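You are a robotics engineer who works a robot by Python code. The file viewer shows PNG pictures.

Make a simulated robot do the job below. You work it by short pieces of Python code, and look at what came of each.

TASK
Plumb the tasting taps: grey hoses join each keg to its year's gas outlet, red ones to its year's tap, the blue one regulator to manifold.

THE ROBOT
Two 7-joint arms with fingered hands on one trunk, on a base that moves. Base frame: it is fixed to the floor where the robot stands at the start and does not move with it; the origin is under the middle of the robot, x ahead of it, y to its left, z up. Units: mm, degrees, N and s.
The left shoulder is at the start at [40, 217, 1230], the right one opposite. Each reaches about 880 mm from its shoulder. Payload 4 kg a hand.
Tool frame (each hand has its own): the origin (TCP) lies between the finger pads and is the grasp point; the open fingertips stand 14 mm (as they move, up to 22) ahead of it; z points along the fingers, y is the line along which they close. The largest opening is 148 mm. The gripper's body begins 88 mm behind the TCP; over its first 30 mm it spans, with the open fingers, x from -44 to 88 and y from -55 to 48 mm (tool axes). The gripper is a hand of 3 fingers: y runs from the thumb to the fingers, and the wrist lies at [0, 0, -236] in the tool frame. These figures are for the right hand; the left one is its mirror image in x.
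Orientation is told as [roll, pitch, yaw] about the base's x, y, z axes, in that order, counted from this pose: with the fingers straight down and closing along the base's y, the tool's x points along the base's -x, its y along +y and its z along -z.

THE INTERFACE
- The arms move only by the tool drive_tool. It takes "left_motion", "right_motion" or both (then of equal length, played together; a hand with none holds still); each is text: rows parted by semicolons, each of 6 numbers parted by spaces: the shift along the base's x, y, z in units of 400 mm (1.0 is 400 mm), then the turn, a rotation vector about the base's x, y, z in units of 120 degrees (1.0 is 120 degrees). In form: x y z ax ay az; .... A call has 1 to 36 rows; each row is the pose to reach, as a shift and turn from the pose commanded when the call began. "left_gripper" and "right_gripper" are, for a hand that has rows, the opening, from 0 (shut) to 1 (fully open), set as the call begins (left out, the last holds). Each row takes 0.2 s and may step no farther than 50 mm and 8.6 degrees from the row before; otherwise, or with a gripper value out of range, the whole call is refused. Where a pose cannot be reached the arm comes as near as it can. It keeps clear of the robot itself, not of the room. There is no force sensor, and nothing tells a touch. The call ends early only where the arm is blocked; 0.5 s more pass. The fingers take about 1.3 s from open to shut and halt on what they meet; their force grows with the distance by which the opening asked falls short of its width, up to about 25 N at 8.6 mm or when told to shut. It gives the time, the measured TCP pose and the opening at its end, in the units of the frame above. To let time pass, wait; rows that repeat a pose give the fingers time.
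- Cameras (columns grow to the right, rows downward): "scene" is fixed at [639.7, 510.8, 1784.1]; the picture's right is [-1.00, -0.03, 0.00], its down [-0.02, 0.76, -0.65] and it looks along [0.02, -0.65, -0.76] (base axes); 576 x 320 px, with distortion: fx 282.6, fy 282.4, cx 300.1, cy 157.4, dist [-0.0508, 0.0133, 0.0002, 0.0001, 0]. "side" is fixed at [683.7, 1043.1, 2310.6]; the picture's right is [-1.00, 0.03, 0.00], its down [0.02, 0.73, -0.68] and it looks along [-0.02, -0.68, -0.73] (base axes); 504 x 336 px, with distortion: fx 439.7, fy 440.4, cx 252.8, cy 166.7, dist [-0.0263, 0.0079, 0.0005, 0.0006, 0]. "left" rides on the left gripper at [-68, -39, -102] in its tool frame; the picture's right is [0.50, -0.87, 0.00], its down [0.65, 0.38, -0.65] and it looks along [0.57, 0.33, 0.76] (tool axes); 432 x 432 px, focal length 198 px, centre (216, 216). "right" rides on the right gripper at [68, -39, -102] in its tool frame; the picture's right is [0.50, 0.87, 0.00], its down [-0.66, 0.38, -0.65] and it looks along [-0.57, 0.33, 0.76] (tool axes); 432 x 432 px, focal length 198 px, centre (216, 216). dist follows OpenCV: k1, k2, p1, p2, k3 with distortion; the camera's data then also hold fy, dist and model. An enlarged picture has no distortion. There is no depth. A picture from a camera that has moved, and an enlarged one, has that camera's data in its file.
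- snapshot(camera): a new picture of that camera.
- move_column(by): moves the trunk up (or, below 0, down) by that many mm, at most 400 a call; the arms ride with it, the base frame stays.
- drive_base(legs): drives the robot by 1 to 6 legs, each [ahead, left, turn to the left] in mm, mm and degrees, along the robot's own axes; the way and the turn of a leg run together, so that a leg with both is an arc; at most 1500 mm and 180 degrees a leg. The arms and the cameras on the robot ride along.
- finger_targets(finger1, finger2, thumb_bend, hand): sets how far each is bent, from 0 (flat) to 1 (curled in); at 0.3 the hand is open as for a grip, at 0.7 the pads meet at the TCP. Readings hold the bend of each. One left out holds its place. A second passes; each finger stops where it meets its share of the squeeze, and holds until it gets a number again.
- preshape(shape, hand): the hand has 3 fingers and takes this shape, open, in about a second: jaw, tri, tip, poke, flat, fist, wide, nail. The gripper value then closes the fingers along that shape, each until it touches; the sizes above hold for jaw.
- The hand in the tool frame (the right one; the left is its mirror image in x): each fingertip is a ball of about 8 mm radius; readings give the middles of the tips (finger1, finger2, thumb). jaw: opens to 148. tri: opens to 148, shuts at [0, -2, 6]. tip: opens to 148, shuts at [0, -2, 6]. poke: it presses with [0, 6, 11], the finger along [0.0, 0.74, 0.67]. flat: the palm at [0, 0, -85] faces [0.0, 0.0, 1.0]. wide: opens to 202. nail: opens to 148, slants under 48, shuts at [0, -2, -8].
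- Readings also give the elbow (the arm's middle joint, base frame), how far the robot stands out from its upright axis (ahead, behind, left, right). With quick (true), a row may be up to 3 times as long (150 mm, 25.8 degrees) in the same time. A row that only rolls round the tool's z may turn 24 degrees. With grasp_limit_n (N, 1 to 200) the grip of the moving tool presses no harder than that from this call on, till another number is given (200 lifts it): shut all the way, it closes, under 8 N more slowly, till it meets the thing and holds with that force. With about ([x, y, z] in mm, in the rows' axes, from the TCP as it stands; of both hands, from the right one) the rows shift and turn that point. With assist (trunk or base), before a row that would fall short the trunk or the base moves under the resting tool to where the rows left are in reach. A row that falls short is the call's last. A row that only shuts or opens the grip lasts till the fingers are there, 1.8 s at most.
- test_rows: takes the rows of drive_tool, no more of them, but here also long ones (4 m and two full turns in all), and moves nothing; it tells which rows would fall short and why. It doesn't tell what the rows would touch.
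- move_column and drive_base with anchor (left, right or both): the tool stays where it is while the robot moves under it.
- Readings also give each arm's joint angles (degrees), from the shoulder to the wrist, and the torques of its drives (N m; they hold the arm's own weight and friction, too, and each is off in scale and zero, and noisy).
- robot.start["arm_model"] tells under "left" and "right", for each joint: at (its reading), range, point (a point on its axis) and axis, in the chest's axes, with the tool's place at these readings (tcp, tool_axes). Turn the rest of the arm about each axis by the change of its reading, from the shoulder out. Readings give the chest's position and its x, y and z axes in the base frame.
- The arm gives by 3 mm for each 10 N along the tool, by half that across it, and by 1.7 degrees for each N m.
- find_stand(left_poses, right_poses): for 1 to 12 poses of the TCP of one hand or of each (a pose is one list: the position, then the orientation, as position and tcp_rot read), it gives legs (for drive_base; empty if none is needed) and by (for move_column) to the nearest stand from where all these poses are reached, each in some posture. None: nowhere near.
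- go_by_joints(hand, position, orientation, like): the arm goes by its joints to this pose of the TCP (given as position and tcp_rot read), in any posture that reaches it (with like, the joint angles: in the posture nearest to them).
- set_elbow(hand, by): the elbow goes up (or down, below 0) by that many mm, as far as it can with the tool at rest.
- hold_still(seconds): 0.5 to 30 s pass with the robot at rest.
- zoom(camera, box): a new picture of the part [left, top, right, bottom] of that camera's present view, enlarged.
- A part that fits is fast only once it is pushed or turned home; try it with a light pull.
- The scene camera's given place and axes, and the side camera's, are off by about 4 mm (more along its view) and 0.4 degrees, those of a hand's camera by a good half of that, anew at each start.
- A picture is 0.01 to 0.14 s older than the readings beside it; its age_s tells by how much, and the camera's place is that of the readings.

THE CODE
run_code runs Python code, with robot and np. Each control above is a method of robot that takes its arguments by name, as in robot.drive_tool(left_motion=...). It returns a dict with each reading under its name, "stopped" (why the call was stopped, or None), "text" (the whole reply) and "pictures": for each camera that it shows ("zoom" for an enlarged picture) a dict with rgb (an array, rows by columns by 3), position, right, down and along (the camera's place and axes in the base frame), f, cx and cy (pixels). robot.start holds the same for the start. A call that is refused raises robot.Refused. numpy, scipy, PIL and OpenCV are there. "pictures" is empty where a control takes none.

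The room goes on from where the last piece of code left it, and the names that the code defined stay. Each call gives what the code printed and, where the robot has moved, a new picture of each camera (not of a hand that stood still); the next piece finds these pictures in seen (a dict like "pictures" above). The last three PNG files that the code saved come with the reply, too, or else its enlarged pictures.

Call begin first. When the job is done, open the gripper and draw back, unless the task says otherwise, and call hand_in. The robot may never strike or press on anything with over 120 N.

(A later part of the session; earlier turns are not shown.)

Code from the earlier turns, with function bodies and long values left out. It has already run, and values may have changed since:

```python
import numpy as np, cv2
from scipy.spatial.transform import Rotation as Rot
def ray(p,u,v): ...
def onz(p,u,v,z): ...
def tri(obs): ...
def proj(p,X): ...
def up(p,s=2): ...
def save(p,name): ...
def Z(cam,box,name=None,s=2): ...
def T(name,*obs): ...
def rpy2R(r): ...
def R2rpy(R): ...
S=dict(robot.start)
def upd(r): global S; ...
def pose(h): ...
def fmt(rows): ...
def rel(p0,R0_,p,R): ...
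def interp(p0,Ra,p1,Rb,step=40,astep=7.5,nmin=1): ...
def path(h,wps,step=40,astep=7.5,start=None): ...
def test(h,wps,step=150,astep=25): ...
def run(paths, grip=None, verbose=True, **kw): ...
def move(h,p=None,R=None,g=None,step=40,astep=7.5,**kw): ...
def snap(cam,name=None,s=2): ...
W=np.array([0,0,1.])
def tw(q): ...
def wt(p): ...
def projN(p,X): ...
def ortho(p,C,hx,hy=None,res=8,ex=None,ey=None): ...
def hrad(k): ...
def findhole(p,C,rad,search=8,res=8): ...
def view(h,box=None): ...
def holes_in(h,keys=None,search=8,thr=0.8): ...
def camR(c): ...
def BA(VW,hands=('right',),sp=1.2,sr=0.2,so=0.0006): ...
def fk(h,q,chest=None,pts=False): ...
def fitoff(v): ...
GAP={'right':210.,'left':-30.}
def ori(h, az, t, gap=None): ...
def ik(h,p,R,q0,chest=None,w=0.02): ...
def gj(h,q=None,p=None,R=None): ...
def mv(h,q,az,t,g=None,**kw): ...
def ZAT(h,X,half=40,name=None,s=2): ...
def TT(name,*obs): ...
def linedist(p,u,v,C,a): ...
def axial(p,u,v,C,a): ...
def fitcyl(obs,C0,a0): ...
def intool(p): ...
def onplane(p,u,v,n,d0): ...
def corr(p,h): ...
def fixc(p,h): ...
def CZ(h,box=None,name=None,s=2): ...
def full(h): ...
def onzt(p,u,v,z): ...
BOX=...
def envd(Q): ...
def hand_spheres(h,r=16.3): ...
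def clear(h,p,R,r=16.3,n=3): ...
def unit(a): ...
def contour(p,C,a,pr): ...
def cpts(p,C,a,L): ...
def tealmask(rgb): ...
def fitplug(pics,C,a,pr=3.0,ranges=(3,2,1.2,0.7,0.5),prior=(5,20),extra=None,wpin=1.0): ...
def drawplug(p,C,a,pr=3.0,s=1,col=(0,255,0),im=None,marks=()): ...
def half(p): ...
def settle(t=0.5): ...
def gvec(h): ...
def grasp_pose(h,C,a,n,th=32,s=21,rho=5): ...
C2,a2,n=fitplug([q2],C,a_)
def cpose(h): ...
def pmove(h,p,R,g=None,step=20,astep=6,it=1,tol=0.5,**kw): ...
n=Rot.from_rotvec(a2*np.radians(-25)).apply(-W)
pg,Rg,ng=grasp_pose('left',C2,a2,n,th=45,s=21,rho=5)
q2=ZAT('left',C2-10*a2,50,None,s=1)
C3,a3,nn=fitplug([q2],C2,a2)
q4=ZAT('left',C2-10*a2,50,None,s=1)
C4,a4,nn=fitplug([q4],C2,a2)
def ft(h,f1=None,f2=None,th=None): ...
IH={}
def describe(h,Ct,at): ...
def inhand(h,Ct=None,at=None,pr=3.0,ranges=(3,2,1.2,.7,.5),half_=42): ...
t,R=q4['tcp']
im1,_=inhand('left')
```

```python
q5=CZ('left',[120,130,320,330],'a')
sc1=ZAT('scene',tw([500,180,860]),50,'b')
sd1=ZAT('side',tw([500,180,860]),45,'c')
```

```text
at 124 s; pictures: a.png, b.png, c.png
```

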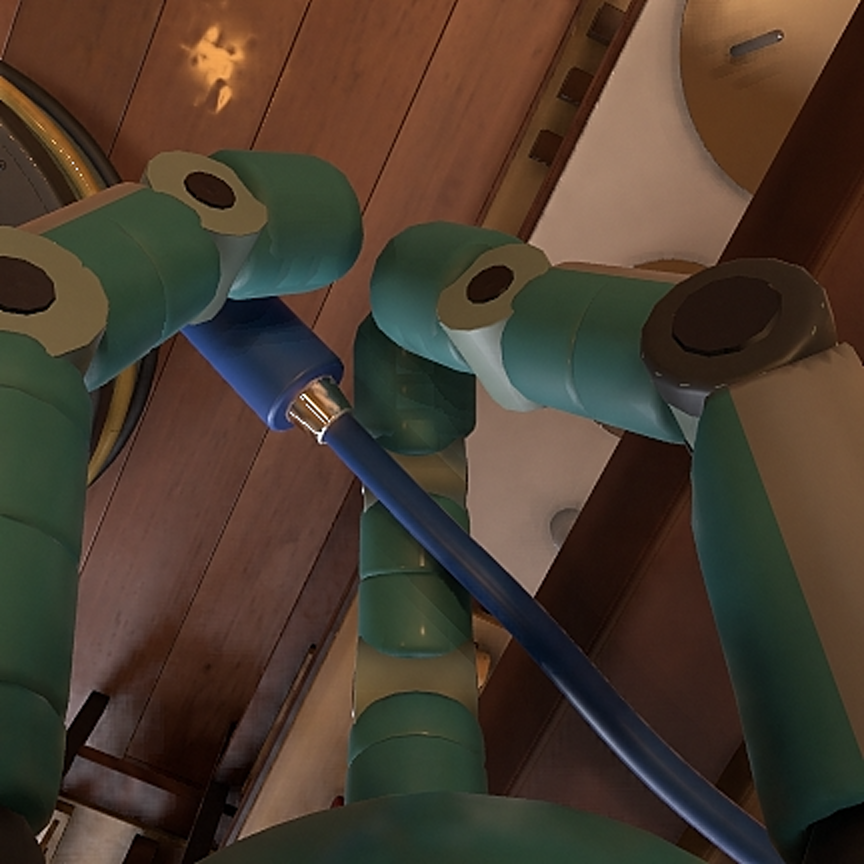

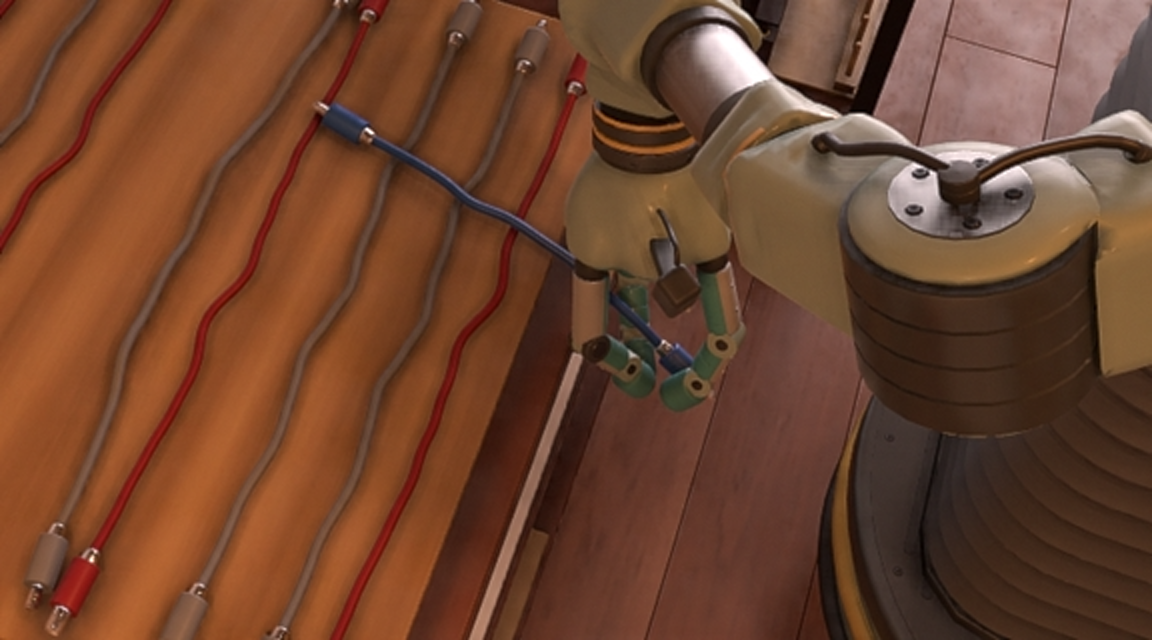

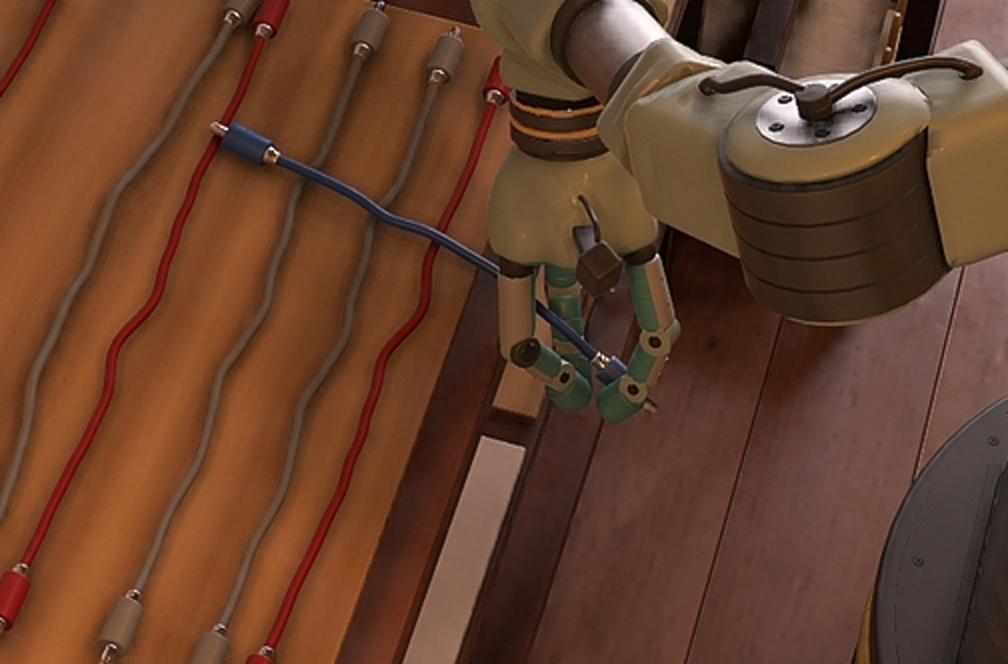

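```python
bk=TT('back',(q5,308,396),(sd1,604,364),(sc1,670,352))
o_,d_=ray(sd1,655,409);ts=np.linspace(1500,2200,7001);Xs=o_+ts[:,None]*d_;dd=np.linalg.norm(Xs-bk,axis=1);c=np.where(abs(dd-38)<0.1)[0];print(wt(Xs[c[0]]),wt(Xs[c[-1]]),dd.min())
best=[]
for X in(Xs[c[0]],Xs[c[-1]]) if len(c) else [Xs[dd.argmin()]]:
    a0=unit(X-bk);C5,a5,nn=fitplug([half(q5),half(sd1),half(sc1)],bk+26*a0,a0);print(wt(C5).round(1),wt(a5).round(2),nn);best.append((sum(nn),C5,a5))
_,C5,a5=max(best,key=lambda x:x[0]);t,R=q5['tcp'];describe('left',R.T@(C5-t),R.T@a5);print(R.T@(C5-26*a5-t),R.T@a5)
save(drawplug(q5,C5,a5),'a')
```

```text
back [443.4 169.8 840.2] [1.0, 0.3, 1.3]
[410.01026919 187.96401349 837.64424201] [411.48526618 175.91948942 820.38261335] 36.594219211231554
[418.8 180.9 838.1] [-0.91  0.42 -0.02] [24, 18, 23]
[422.3 174.8 826.4] [-0.83  0.18 -0.53] [25, 13, 20]
left theta 67.2 side -14.3 s [10.  34.2 28.4] d [19.5 18.2 24.9] rho -26.9 lat 17.5 tip [-31.   32.9  12.9]
[ 3.09549175 24.01432627 -1.37575373] [-0.89719013  0.23262779  0.37541202]
at 124 s; pictures: a.png
```

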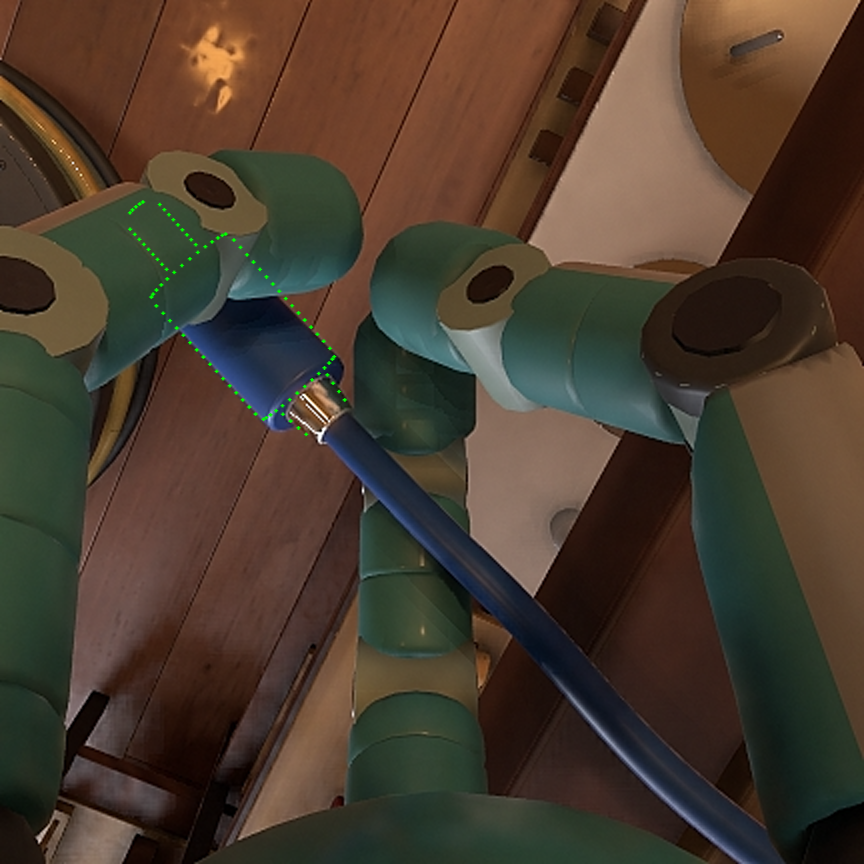

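```python
t,R=cpose('left')
for r2 in(20,30,40,50):print(r2,clear('left',t,R,np.array([18,r2,5.])))
for b_ in(0.65,0.6,0.55,0.5):ft('left',None,b_,None)
q5=CZ('left',[120,130,320,330],'a')
sd1=ZAT('side',tw([500,180,860]),45,None,s=1);save(sd1,'b')
```

```text
20 [('table', 6.6), ('board', 29.3), ('tap', 151.6)]
30 [('table', 5.3), ('board', 29.3), ('tap', 151.6)]
40 [('table', 4.0), ('board', 28.8), ('tap', 151.6)]
50 [('table', 2.8), ('board', 27.9), ('tap', 151.6)]
None [0.64, 0.65, 0.74] r [17.9 17.8  1. ] [[-15.6, 8.8, 6.0], [15.5, 8.8, 6.2], [0.7, -0.7, 1.9]]
None [0.64, 0.6, 0.74] r [17.9 26.6  1. ] [[-15.6, 8.8, 6.0], [23.1, 13.1, 6.3], [0.7, -0.7, 1.9]]
None [0.64, 0.55, 0.74] r [17.9 35.7  0.7] [[-15.6, 8.8, 6.0], [30.9, 17.9, 6.1], [0.7, -0.2, 1.0]]
None [0.64, 0.5, 0.74] r [17.9 43.3  0.1] [[-15.6, 8.8, 6.0], [37.5, 21.7, 6.0], [-0.1, 0.0, 1.2]]
at 127 s; pictures: scene, side, a.png, b.png
```

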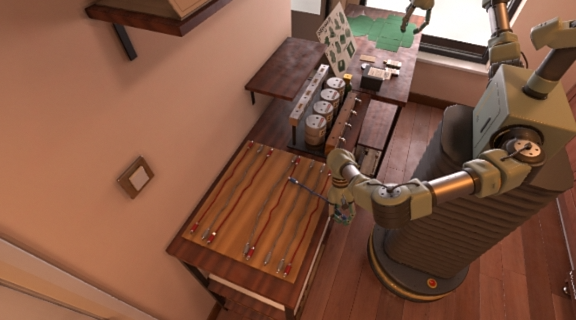

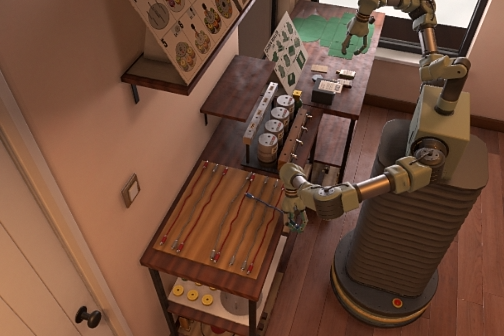

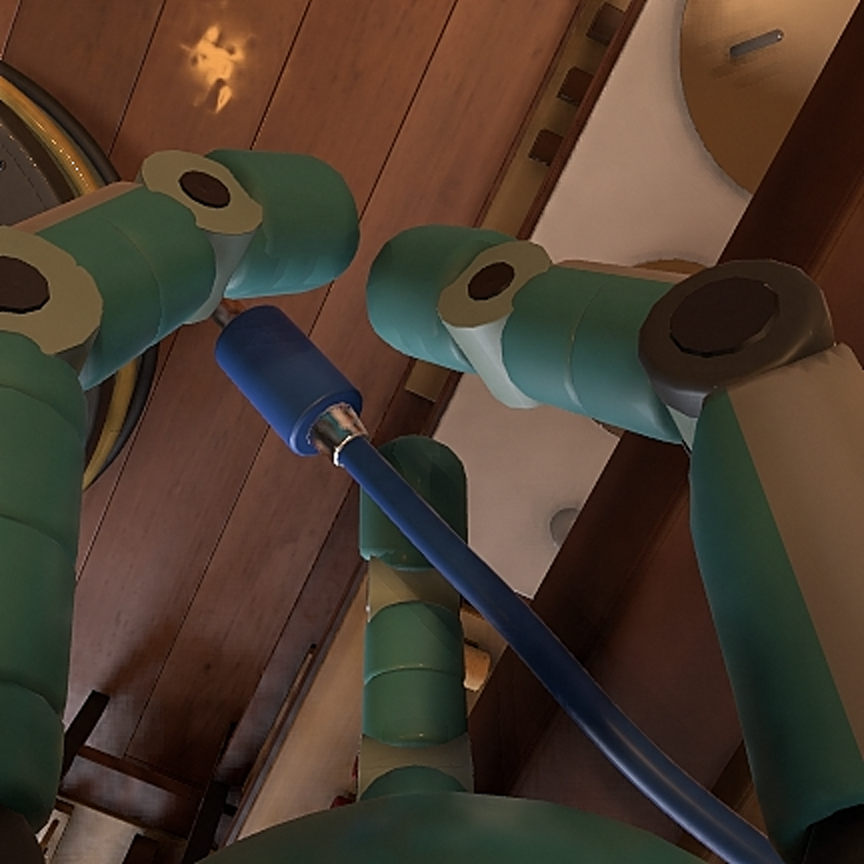

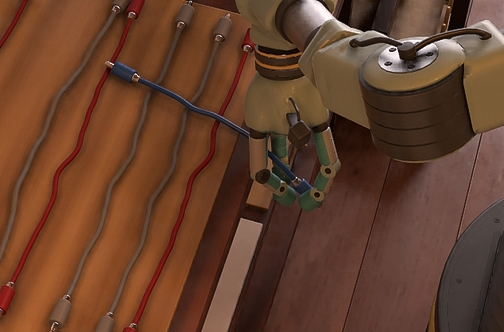

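```python
def fit_from_clicks(p,back,front,dist,pr=3.0,others=(),a_hint=None):
    # back/front: pixel of the centres of the body's back and front faces; tries both tilts
    o,d1=ray(p,*back);_,d2=ray(p,*front);out=[]
    for dk in dist:
        B=o+d1*dk;bq=(B-o)@d2;disc=bq*bq-dk*dk+26**2
        for sg in((1,-1) if disc>0 else (0,)):
            F=o+d2*(bq+sg*np.sqrt(max(disc,0)));a=unit(F-B)
            if a_hint is not None and a@a_hint<0.5:continue
            C,a,n=fitplug([p]+list(others),F,a,pr,ranges=(2,1.2,.7,.5),prior=(10,30));out.append((sum(n),C,a,n))
    out.sort(key=lambda x:-x[0]);return out
out=fit_from_clicks(half(q5),(327/2,423/2),(250/2,340/2),(135,143,150),a_hint=a5)
for o in out:print(o[3],wt(o[1]).round(1),wt(o[2]).round(2))
_,C5,a5,_=out[0];t,R=q5['tcp'];describe('left',R.T@(C5-t),R.T@a5)
save(np.hstack([drawplug(half(q5),C5,a5),cv2.resize(drawplug(sd1,C5,a5),(648,432))]),'a')
def grasp_pose(h,C,a,n,th=32,s=19,rho=5):
    # s: place of the two pinching fingers behind the front face; rho: where the axis cuts the plane of the tips
    n=unit(n-(n@a)*a);t=np.radians(th);z=np.cos(t)*a+np.sin(t)*n;g=-np.sin(t)*a+np.cos(t)*n;m=np.cross(z,g);gam=np.radians(GAP[h])
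    x=g*np.cos(gam)-m*np.sin(gam);R=np.c_[x,np.cross(z,x),z];sc=s-(8.6-rho)*np.sin(t)
    return C-sc*a-rho*g-6*z,R,n
for roll in(-40,-25,-10,0,10):
    n=Rot.from_rotvec(a5*np.radians(roll)).apply(-W)
    print(roll,[(th,clear('left',*grasp_pose('left',C5,a5,n,th=th,rho=3)[:2],25,1)[0][1]) for th in(25,30,35,40)],R2rpy(grasp_pose('left',C5,a5,n,th=30)[1]).round())
```

```text
[54] [429.1 166.4 809.8] [-0.77  0.15 -0.61]
[46] [430.5 171.  829.5] [-0.72  0.44  0.54]
[43] [429.4 166.5 810.4] [-0.75  0.14 -0.64]
[40] [431.8 174.1 833.4] [-0.68  0.54  0.49]
[38] [429.1 166.3 809.4] [-0.77  0.15 -0.62]
[24] [426.5 173.4 831.7] [-0.81  0.44  0.39]
left theta 37.9 side 11.7 s [21.2 37.4 35.6] d [38.1 18.  32.3] rho 0.4 lat 33.5 tip [ 1.4 46.7 34.9]
-40 [(25, -12.5), (30, -8.7), (35, -2.5), (40, 3.7)] [-22. -26. 155.]
-25 [(25, -3.7), (30, 1.2), (35, 6.0), (40, 11.1)] [ -8. -26. 140.]
-10 [(25, 1.2), (30, 4.4), (35, 8.0), (40, 12.2)] [  4. -23. 125.]
0 [(25, -5.0), (30, -0.4), (35, 3.0), (40, 6.6)] [ 11. -19. 117.]
10 [(25, -11.4), (30, -6.9), (35, -1.8), (40, 1.6)] [ 18. -14. 109.]
at 127 s; pictures: a.png
```

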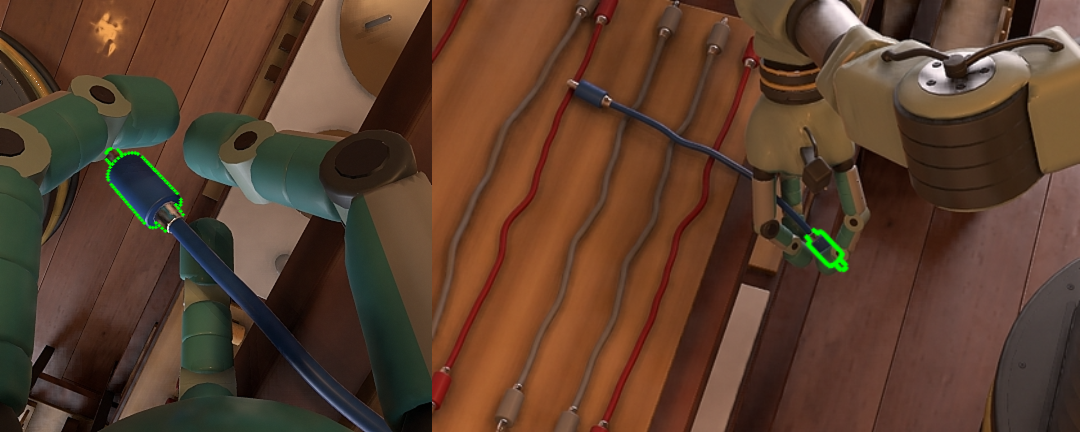

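```python
ft('left',0.59,None,0.6)
n=Rot.from_rotvec(a5*np.radians(-15)).apply(-W)
pg,Rg,ng=grasp_pose('left',C5,a5,n,th=32,s=20,rho=2);print(clear('left',pg,Rg,np.array([28,43,26.])))
print(pmove('left',pg,Rg,step=8,astep=3))
settle(1)
q6=ZAT('left',C5-10*a5,50,None,s=1);C6,a6,nn=fitplug([q6],C5,a5,ranges=(5,3,2,1.2,.7,.5));print(wt(C6).round(2),wt(a6).round(3),nn)
t,R=q6['tcp'];describe('left',R.T@(C6-t),R.T@a6)
save(drawplug(q6,C6,a6),'a')
```

```text
None [0.59, 0.5, 0.61] r [28.1 44.4 26.7] [[-24.1, 14.4, 5.8], [38.9, 21.4, 6.6], [0.0, -26.7, 6.4]]
[('table', 4.4), ('board', 29.4), ('tap', 159.6)]
(np.float64(1.6495165512282333), np.float64(0.05547374054736861), None)
[428.51 167.42 811.07] [-0.781  0.16  -0.603] [62]
left theta 32.7 side -0.5 s [-0.7 26.5 21. ] d [24.9 41.5 26. ] rho 1.4 lat 0.7 tip [-11.2   7.   28.8]
at 132 s; pictures: scene, left, side, a.png
```

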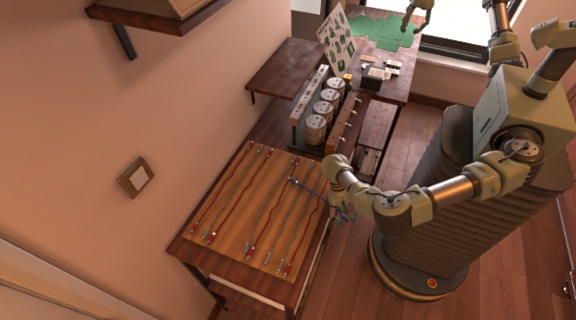

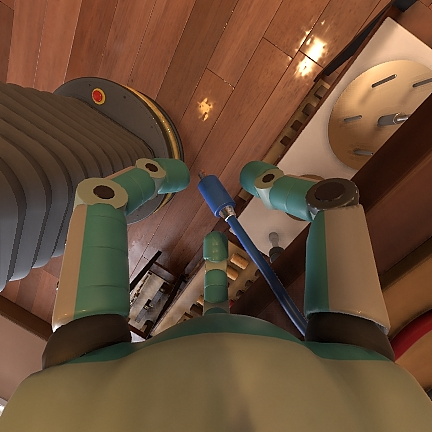

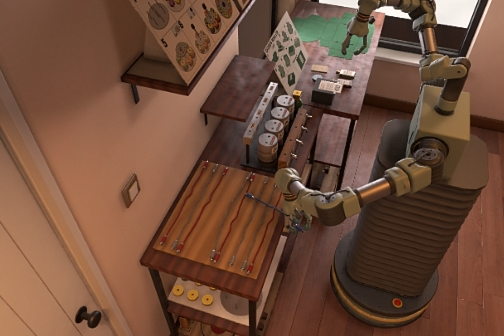

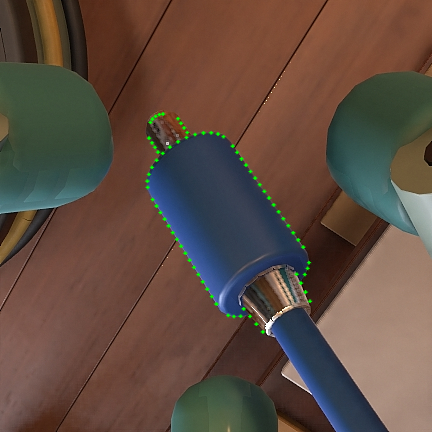

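```python
IH['left']=(R.T@(C6-t),R.T@a6);ims=[]
for b_ in(0.62,0.64,0.652,0.662):
    ft('left',b_,b_,b_);im,_=inhand('left');ims.append(im)
save(np.hstack(ims),'a')
```

```text
None [0.62, 0.61, 0.62] r [22.6 24.3 22.8] [[-19.6, 11.3, 6.4], [21.3, 11.6, 5.6], [-0.3, -22.8, 6.0]]
inliers [58] left theta 31.9 side 0.0 s [ 1.8 21.1 20. ] d [20.  22.3 22.2] rho 1.1 lat 0.6 tip [-11.    7.   28.7]
None [0.64, 0.64, 0.64] r [19.4 19.7 18.5] [[-16.7, 9.8, 6.1], [17.1, 9.8, 5.6], [-0.1, -18.5, 5.9]]
inliers [43] left theta 32.2 side -0.5 s [ 3.8 20.  19. ] d [17.4 17.8 18. ] rho 1.3 lat 0.6 tip [-11.1   6.9  28.8]
None [0.65, 0.65, 0.65] r [17.7 17.7 18.5] [[-14.9, 9.6, 6.1], [15.4, 8.8, 6.7], [-0.1, -18.5, 5.8]]
inliers [40] left theta 31.8 side -1.3 s [ 5.  18.9 19.1] d [16.6 16.5 17.3] rho 1.9 lat 0.0 tip [-11.2   5.8  29.3]
None [0.66, 0.66, 0.66] r [14.9 15.8 16.3] [[-13.3, 6.8, 6.9], [13.4, 8.3, 5.5], [-0.3, -16.3, 5.9]]
inliers [31] left theta 28.1 side -4.2 s [ 7.  19.8 17.6] d [14.8 13.9 15.6] rho 2.3 lat 0.4 tip [-10.2   4.   30.6]
at 136 s; pictures: scene, left, side, a.png
```

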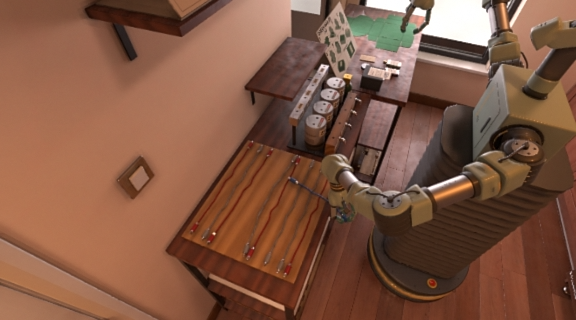

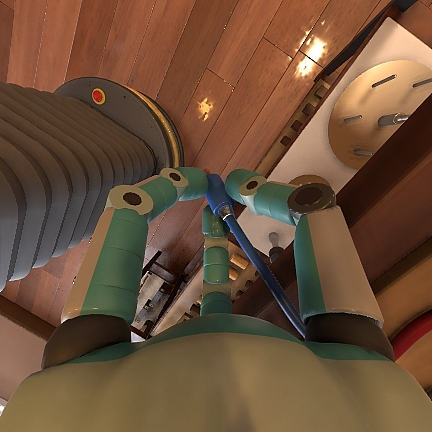

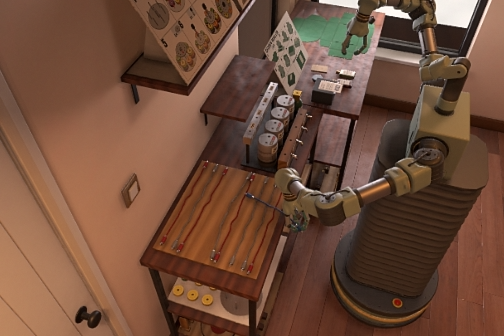

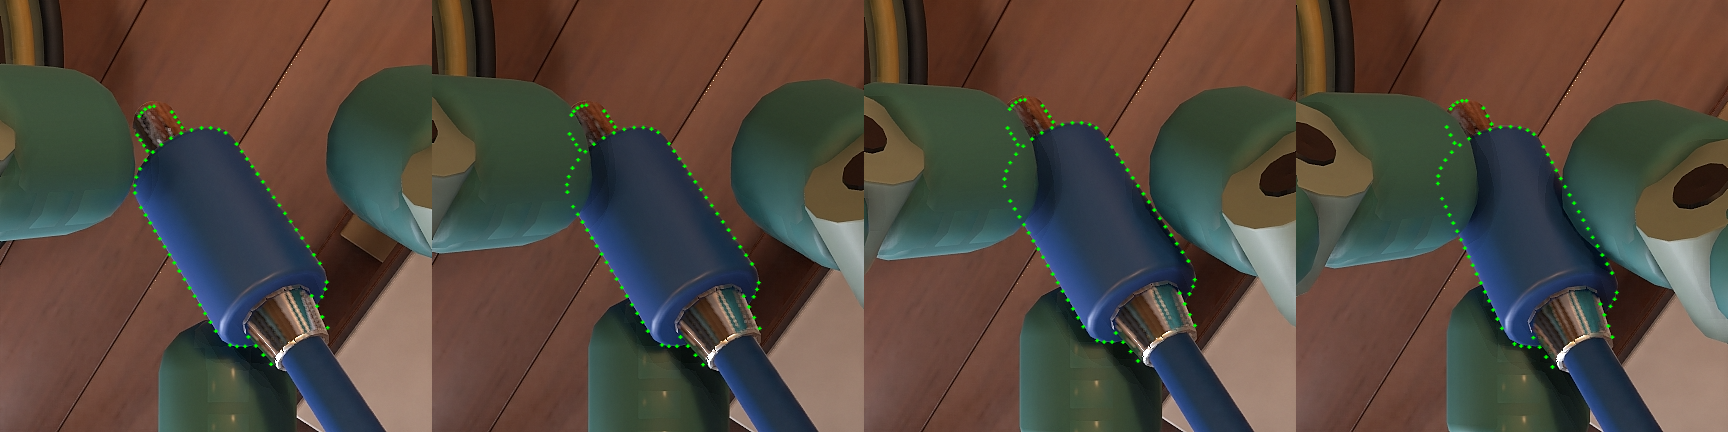

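```python
ims=[]
for b_ in(0.67,0.678):
    ft('left',b_,b_,b_);im,_=inhand('left');ims.append(im)
settle(3);im,_=inhand('left');ims.append(im)
save(np.hstack(ims),'a')
```

```text
None [0.67, 0.65, 0.67] r [12.1 16.9 16.1] [[-10.4, 6.2, 7.3], [15.9, 5.7, 6.9], [0.2, -16.1, 7.2]]
inliers [29] left theta 22.2 side 0.4 s [10.5 19.4 18.3] d [15.7 13.4 14.9] rho 5.4 lat 0.7 tip [-4.8  3.8 34. ]
None [0.67, 0.65, 0.68] r [14.4 17.4 14. ] [[-12.3, 7.5, 5.3], [16.7, 5.0, 8.7], [-0.4, -14.0, 6.8]]
inliers [19] left theta 22.0 side 9.1 s [ 9.8 14.5 18.2] d [18.4 13.2 14. ] rho 5.0 lat 1.8 tip [-1.6  8.1 31.7]
inliers [14] left theta 31.3 side 11.0 s [ 7.4 18.3 20.9] d [15.3 13.4 11.4] rho 1.7 lat 3.2 tip [-6.2 13.1 28.4]
at 143 s; pictures: scene, left, side, a.png
```

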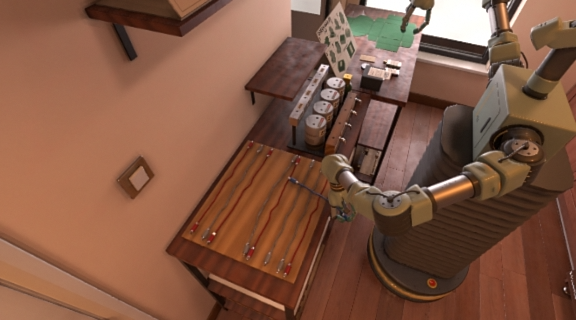

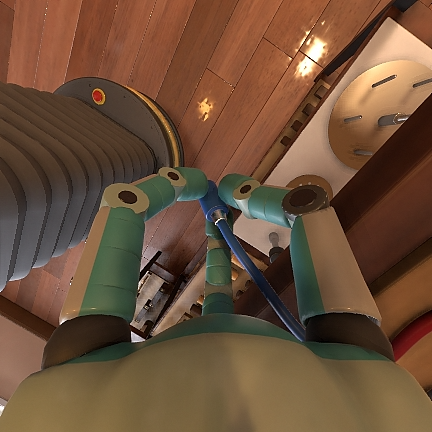

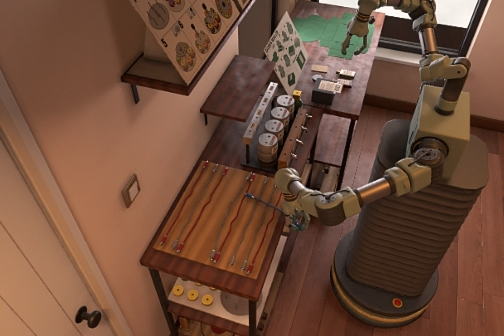

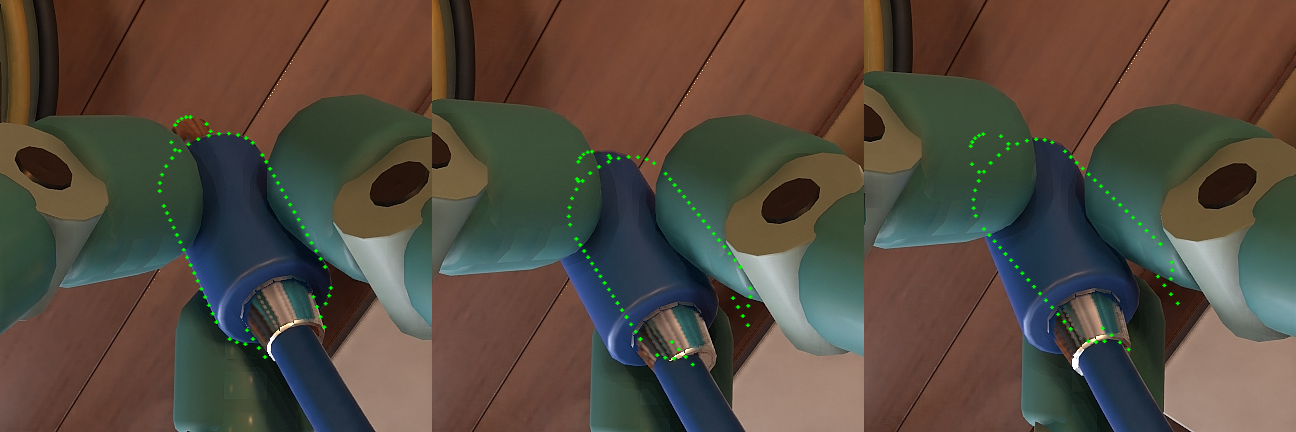

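```python
t,R=cpose('left');print(wt(t))
run({'left':path('left',[(t+W*70,R),(tw([520,150,1000]),R)],step=15)})
print(S['left_fingertips'])
sd1=ZAT('side',tw([580,130,930]),60,'a')
```

```text
[440.97747995 164.37870279 826.18455819]
left at [ 539.6  -39.5 1001.2] [-1.1, -22.2, 130.1] err 2.1 mm 0.2 deg gap 9.0 J [98.4, 35.0, -106.8, 74.3, -124.0, 128.5, 52.1]
[[-8.8, 5.9, 3.2], [10.7, 0.7, 6.8], [-0.1, -16.3, 7.0]]
at 149 s; pictures: scene, left, side, a.png
```

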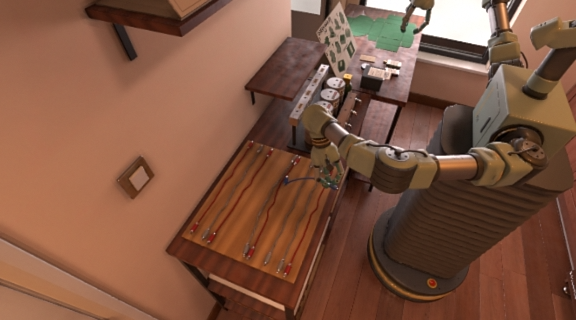

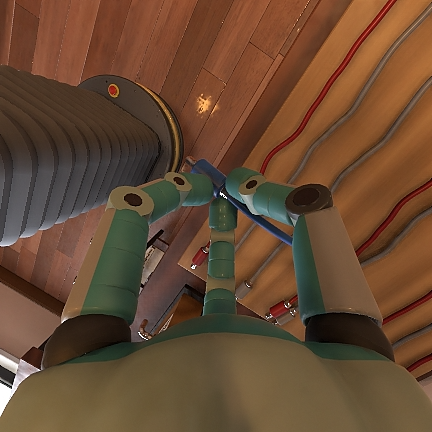

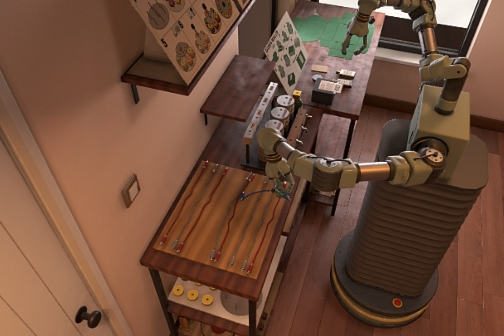

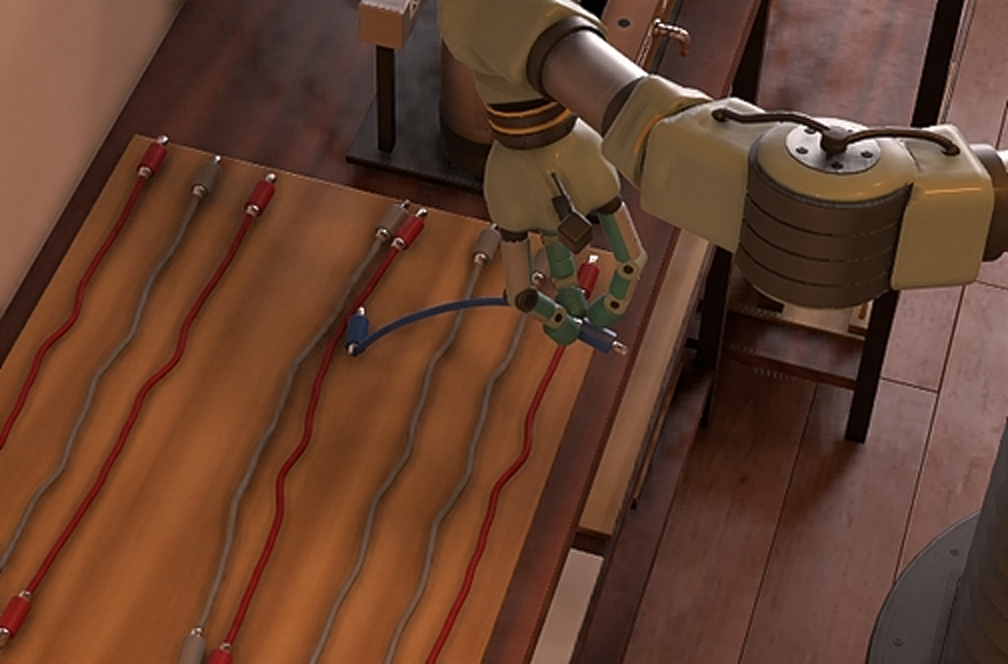

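```python
t,R=cpose('left')
run({'left':path('left',[(tw([560,130,1120]),R),(tw([600,0,1200]),ori('left',-45,-15))],step=20,astep=4)})
mv('right',[450,-430,1250],45,10)
r=upd(robot.drive_base(legs=[[0,330,0]]));print(r['stopped'],S['robot x, y, heading'],wt(pose('left')[0]),S['left_fingertips'])
mv('left',[680,350,1180],-90,-20,step=20,astep=4)
settle(2)
sc1=ZAT('scene',tw([680,250,1100]),80,'a')
```

```text
left at [ 567.6 -208.6 1201.1] [7.6, -13.3, 83.9] err 4.9 mm 0.4 deg gap 8.7 J [114.5, -2.8, -130.9, 19.7, -113.4, 150.5, -31.5]
right at [ 274.2 -556.6 1253.7] [-5.3, -9.0, 55.6] err 4.2 mm 0.5 deg gap 39.6 J [141.7, 49.4, -115.4, 99.0, -92.0, 110.2, 24.1]
None [62.4, 165.8, -20.9] [ 607.93094452  329.38265998 1200.        ] [[-9.0, 5.7, 2.5], [12.1, 0.7, 7.1], [-0.1, -16.3, 7.0]]
left at [ 689.6   98.1 1198. ] [7.2, -13.3, 79.6] err 71.6 mm 40.7 deg gap 8.7 J [111.5, -7.0, -140.6, 8.1, -113.4, 157.3, -47.9]
at 161 s; pictures: scene, right, left, side, a.png
```

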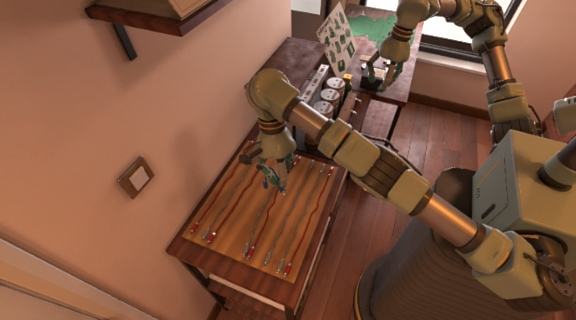

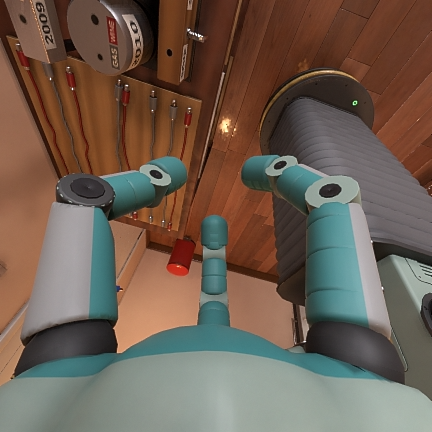

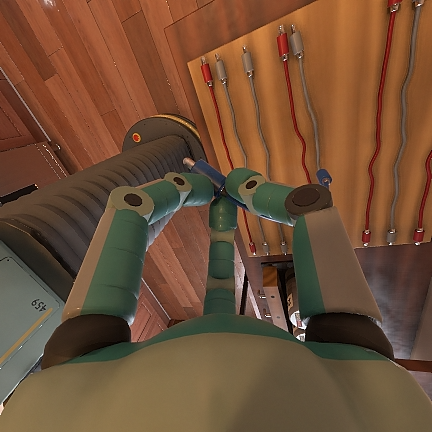

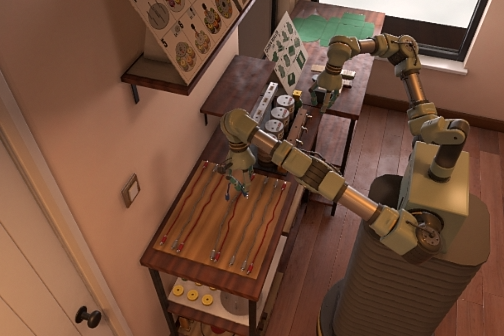

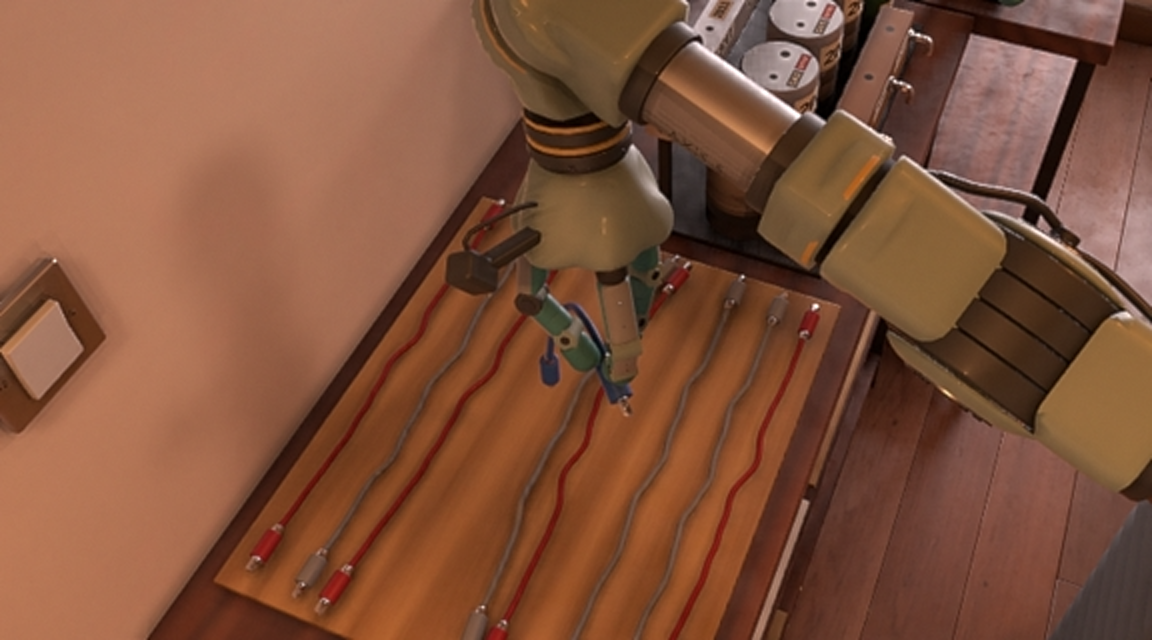

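```python
mv('right',[380,-100,1250],45,10)
r=upd(robot.drive_base(legs=[[130,0,0.8]],anchor='left'));print(r['stopped'],S['robot x, y, heading'],wt([*S['robot x, y, heading'][:2],0]),wt(pose('left')[0]),S['left_fingertips'])
mv('left',[660,370,1180],-90,0,step=20,astep=4)
print(test('right',[(tw([600,30,1200]),ori('right',70,30))]))
mv('right',[600,30,1200],70,30)
settle(2)
sc1=ZAT('scene',tw([680,250,1100]),80,'a')
```

```text
right at [ 322.5 -223.  1250. ] [-4.9, -8.1, 55.2] err 1.5 mm 0.6 deg gap 39.7 J [147.1, 56.0, -112.7, 113.5, -91.3, 113.2, 32.1]
None [63.1, 166.0, -20.9] [  2.20933801 177.57457258   0.        ] [ 614.69278651  327.4912338  1198.7       ] [[-9.0, 5.7, 2.5], [12.1, 0.7, 7.1], [-0.1, -16.3, 7.0]]
left at [ 701.5  101.  1196. ] [7.1, -10.7, 72.4] err 52.0 mm 35.5 deg gap 8.6 J [109.0, -7.3, -111.7, 2.1, -144.4, 158.8, -59.7]
every row is in reach
right fingertips at the last pose, as now bent (base frame): [[561.0, -194.0, 1180.0], [566.0, -151.0, 1201.0], [603.0, -182.0, 1201.0]]
right at [ 576.  -179.2 1197.5] [-16.0, -25.7, 83.2] err 3.6 mm 0.4 deg gap 39.7 J [115.7, 35.5, -101.9, 76.2, -80.3, 85.7, 3.3]
at 172 s; pictures: scene, right, left, side, a.png
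```

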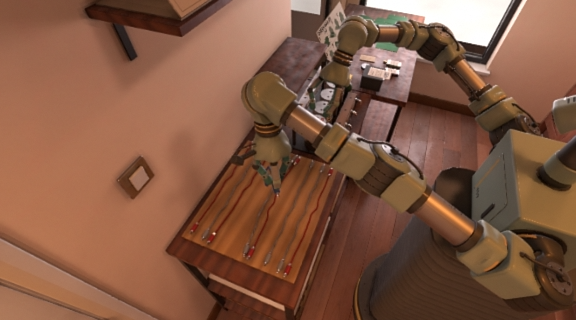

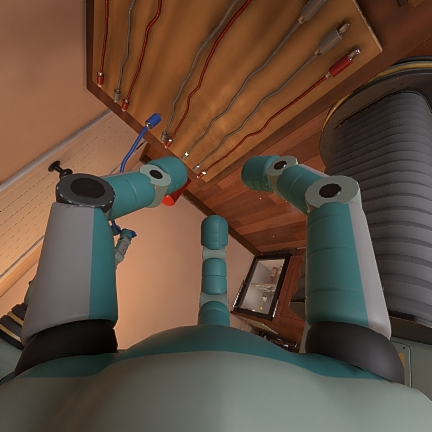

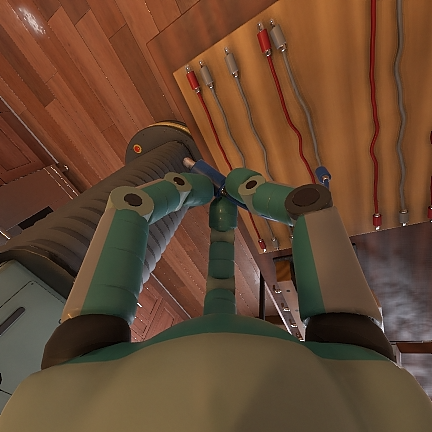

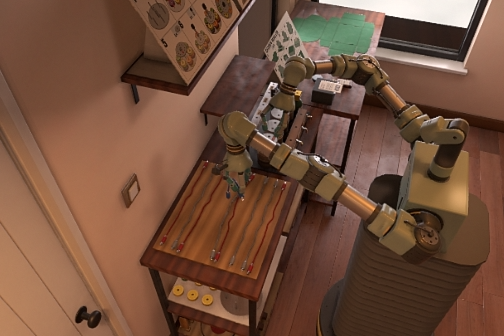

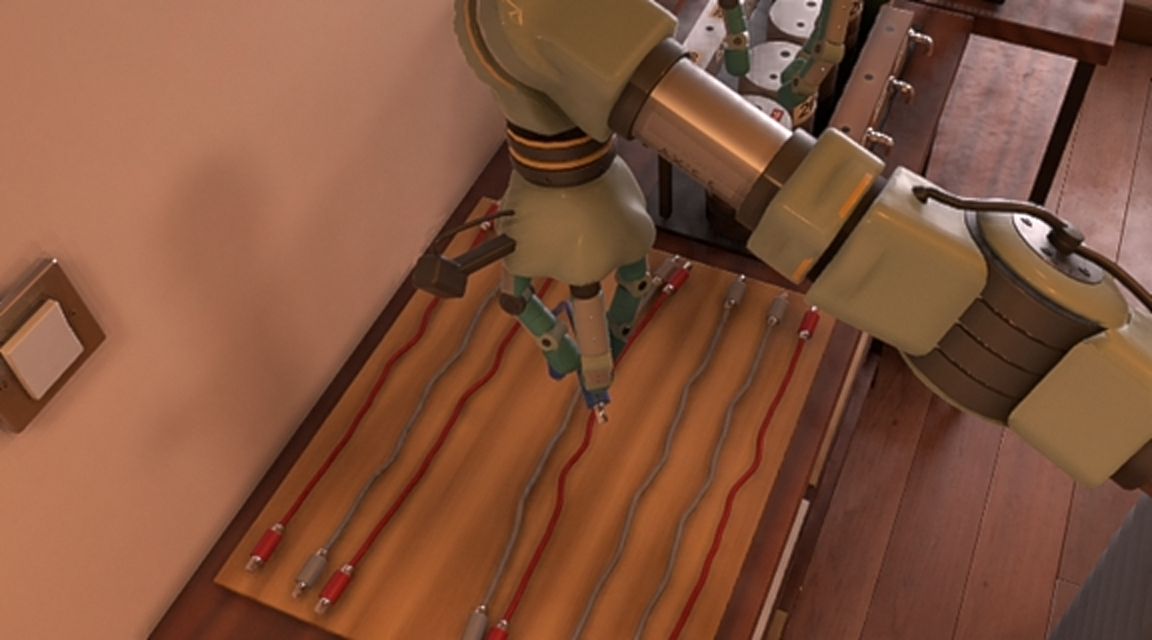

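```python
mv('right',[460,0,1220],70,30)
mv('left',[520,350,1170],-70,0,step=20,astep=4)
r=upd(robot.drive_base(legs=[[130,0,0.8]]));print(r['stopped'],S['robot x, y, heading'],wt([*S['robot x, y, heading'][:2],0]),wt(pose('left')[0]),S['left_fingertips'])
r=mv('left',[660,370,1180],-90,0,step=20,astep=4);print(r['text'])
settle(2)
sc1=ZAT('scene',tw([680,250,1100]),80,'a')
```

```text
right at [ 431.9 -157.2 1223.2] [-16.2, -25.7, 83.8] err 3.3 mm 0.2 deg gap 39.7 J [125.9, 53.2, -100.2, 108.8, -81.0, 85.1, 20.3]
left at [ 702.   100.3 1196.1] [7.0, -10.7, 72.4] err 109.0 mm 18.3 deg gap 8.6 J [109.0, -7.3, -111.8, 2.1, -144.3, 158.8, -59.6]
None [183.7, 122.0, -19.9] [130.58513137 177.69978465   0.        ] [ 749.26551183  342.98192779 1196.9       ] [[-9.0, 5.7, 2.5], [12.1, 0.7, 7.1], [-0.1, -16.3, 7.0]]
left at [ 822.3   65.4 1196.3] [7.2, -10.5, 72.8] err 94.8 mm 35.8 deg gap 8.6 J [109.0, -7.4, -112.3, 1.8, -144.3, 159.4, -60.9]
t: 177.8
left_position: [822.3, 65.4, 1196.3]
left_tcp_rot: [7.2, -10.5, 72.8]
left_finger_gap: 8.6
left_shape: fingers
left_bend: [0.7, 0.68, 0.67]
left_fingertips: [[-9.0, 5.7, 2.5], [12.1, 0.7, 7.1], [-0.1, -16.3, 7.0]]
left_joint angles: [109.0, -7.4, -112.3, 1.8, -144.3, 159.4, -60.9]
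left_joint torques: [18.6, 1.47, 0.78, -1.5, -0.18, 0.2, 0.27]
left_elbow: [587.4, 124.8, 1332.5]
left hand out of reach, approached as far as the arm can: row 1 (row 1: joint 4 at its end (1 is at the shoulder); short by 9.0 mm and 3.0 degrees)
right_position: [557.3, -198.6, 1222.5]
right_tcp_rot: [-16.1, -25.7, 84.5]
right_finger_gap: 39.7
right_shape: jaw
right_bend: [0.59, 0.59, 0.59]
right_fingertips: [[24.4, 14.6, 6.2], [-23.5, 13.8, 6.0], [-0.5, -28.0, 6.0]]
right_joint angles: [125.9, 53.2, -100.2, 108.7, -80.9, 85.2, 20.1]
right_joint torques: [11.75, -5.25, 5.33, -1.31, 0.13, -0.35, -0.09]
right_elbow: [244.7, -422.3, 1361.5]
left joints allow a turn about the tool's z of: [110.0, -230.0]
trunk travel left (down, up): [-396.0, 110.0]
robot x, y, heading: [183.7, 122.1, -19.8]
stands out: [712.0, 276.0, 277.0, 565.0]
chest position: [189.3, 118.5, 1224.6]
chest axes: [[0.94, -0.3412, -0.0049], [0.3412, 0.94, 0.0014], [0.0041, -0.003, 1.0]]
at 180 s; pictures: scene, right, left, side, a.png
```

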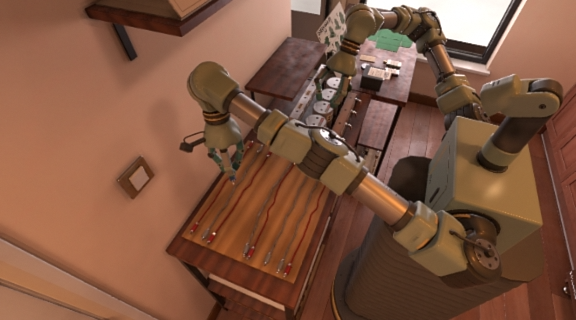

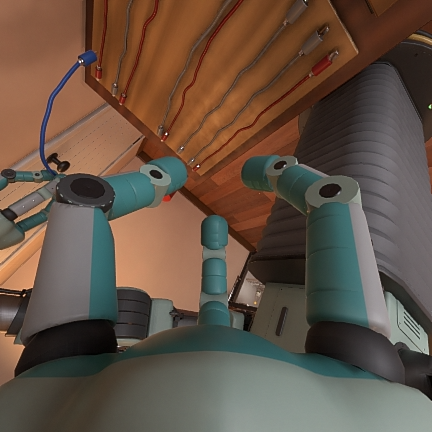

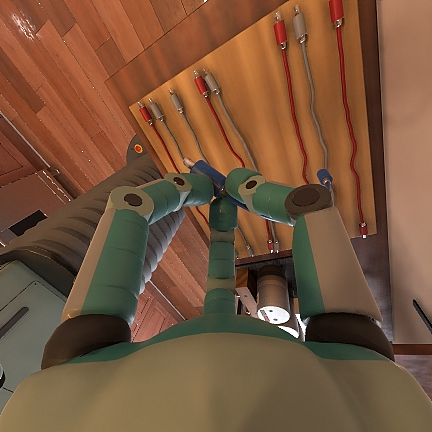

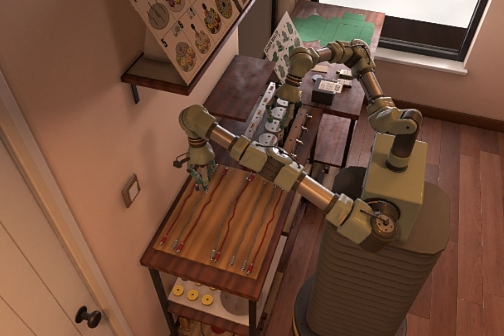

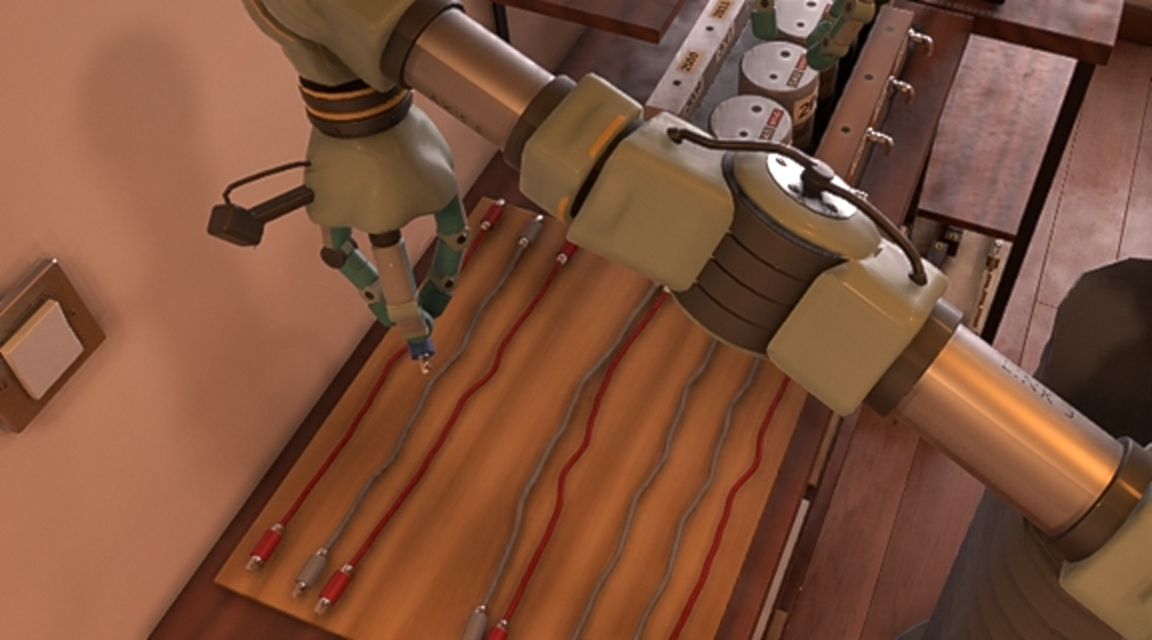

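```python
class Short(Exception):pass
def run(paths,grip=None,verbose=False,tol=(8,4),**kw):
    n=len(next(iter(paths.values())));i=0
    while i<n:
        args=dict(kw);m=min(n-i,36)
        for h,pp in paths.items():
            p0,Ra=pose(h)
            if i>0:p0,Ra=pp[i-1]
            args[h+'_motion']=fmt([rel(p0,Ra,p,R) for p,R in pp[i:i+m]])
            if grip and h in grip and i==0:args[h+'_gripper']=grip[h]
        r=upd(robot.drive_tool(**args));i+=m
        msg=[l for l in r['text'].split('\n') if 'short' in l or 'reach' in l or 'block' in l]
        if r['stopped'] or msg: raise Short(str(r['stopped'])+' '+' '.join(msg)+' '+str({h:(wt(pose(h)[0]).round(),S[h+'_joint angles']) for h in paths}))
    for h,pp in paths.items():
        p,R=pose(h);ep=np.linalg.norm(p-pp[-1][0]);er=np.degrees(Rot.from_matrix(R@pp[-1][1].T).magnitude())
        if verbose or ep>tol[0] or er>tol[1]: print(h,'at',wt(p).round(1),'err %.1f mm %.1f deg'%(ep,er),'gap',S[h+'_finger_gap'],'J',np.round(S[h+'_joint angles']).astype(int).tolist())
        if ep>tol[0] or er>tol[1]:raise Short('off target')
    return r
q,e=ik('left',tw([650,350,1180]),ori('left',-65,-5),np.array([105,20,-90,60,-110,125,-20.]));print(q.round(),e)
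gj('left',q,tw([650,350,1180]),ori('left',-65,-5))
print(S['left_fingertips'])
```

```text
[ 114.   28.  -94.   83. -119.  132.    2.] 0.0071989793119143775
refused it found no way there; nothing moved
[[-9.0, 5.7, 2.5], [12.1, 0.7, 7.1], [-0.1, -16.3, 7.0]]
at 182 s; pictures: scene, side
```

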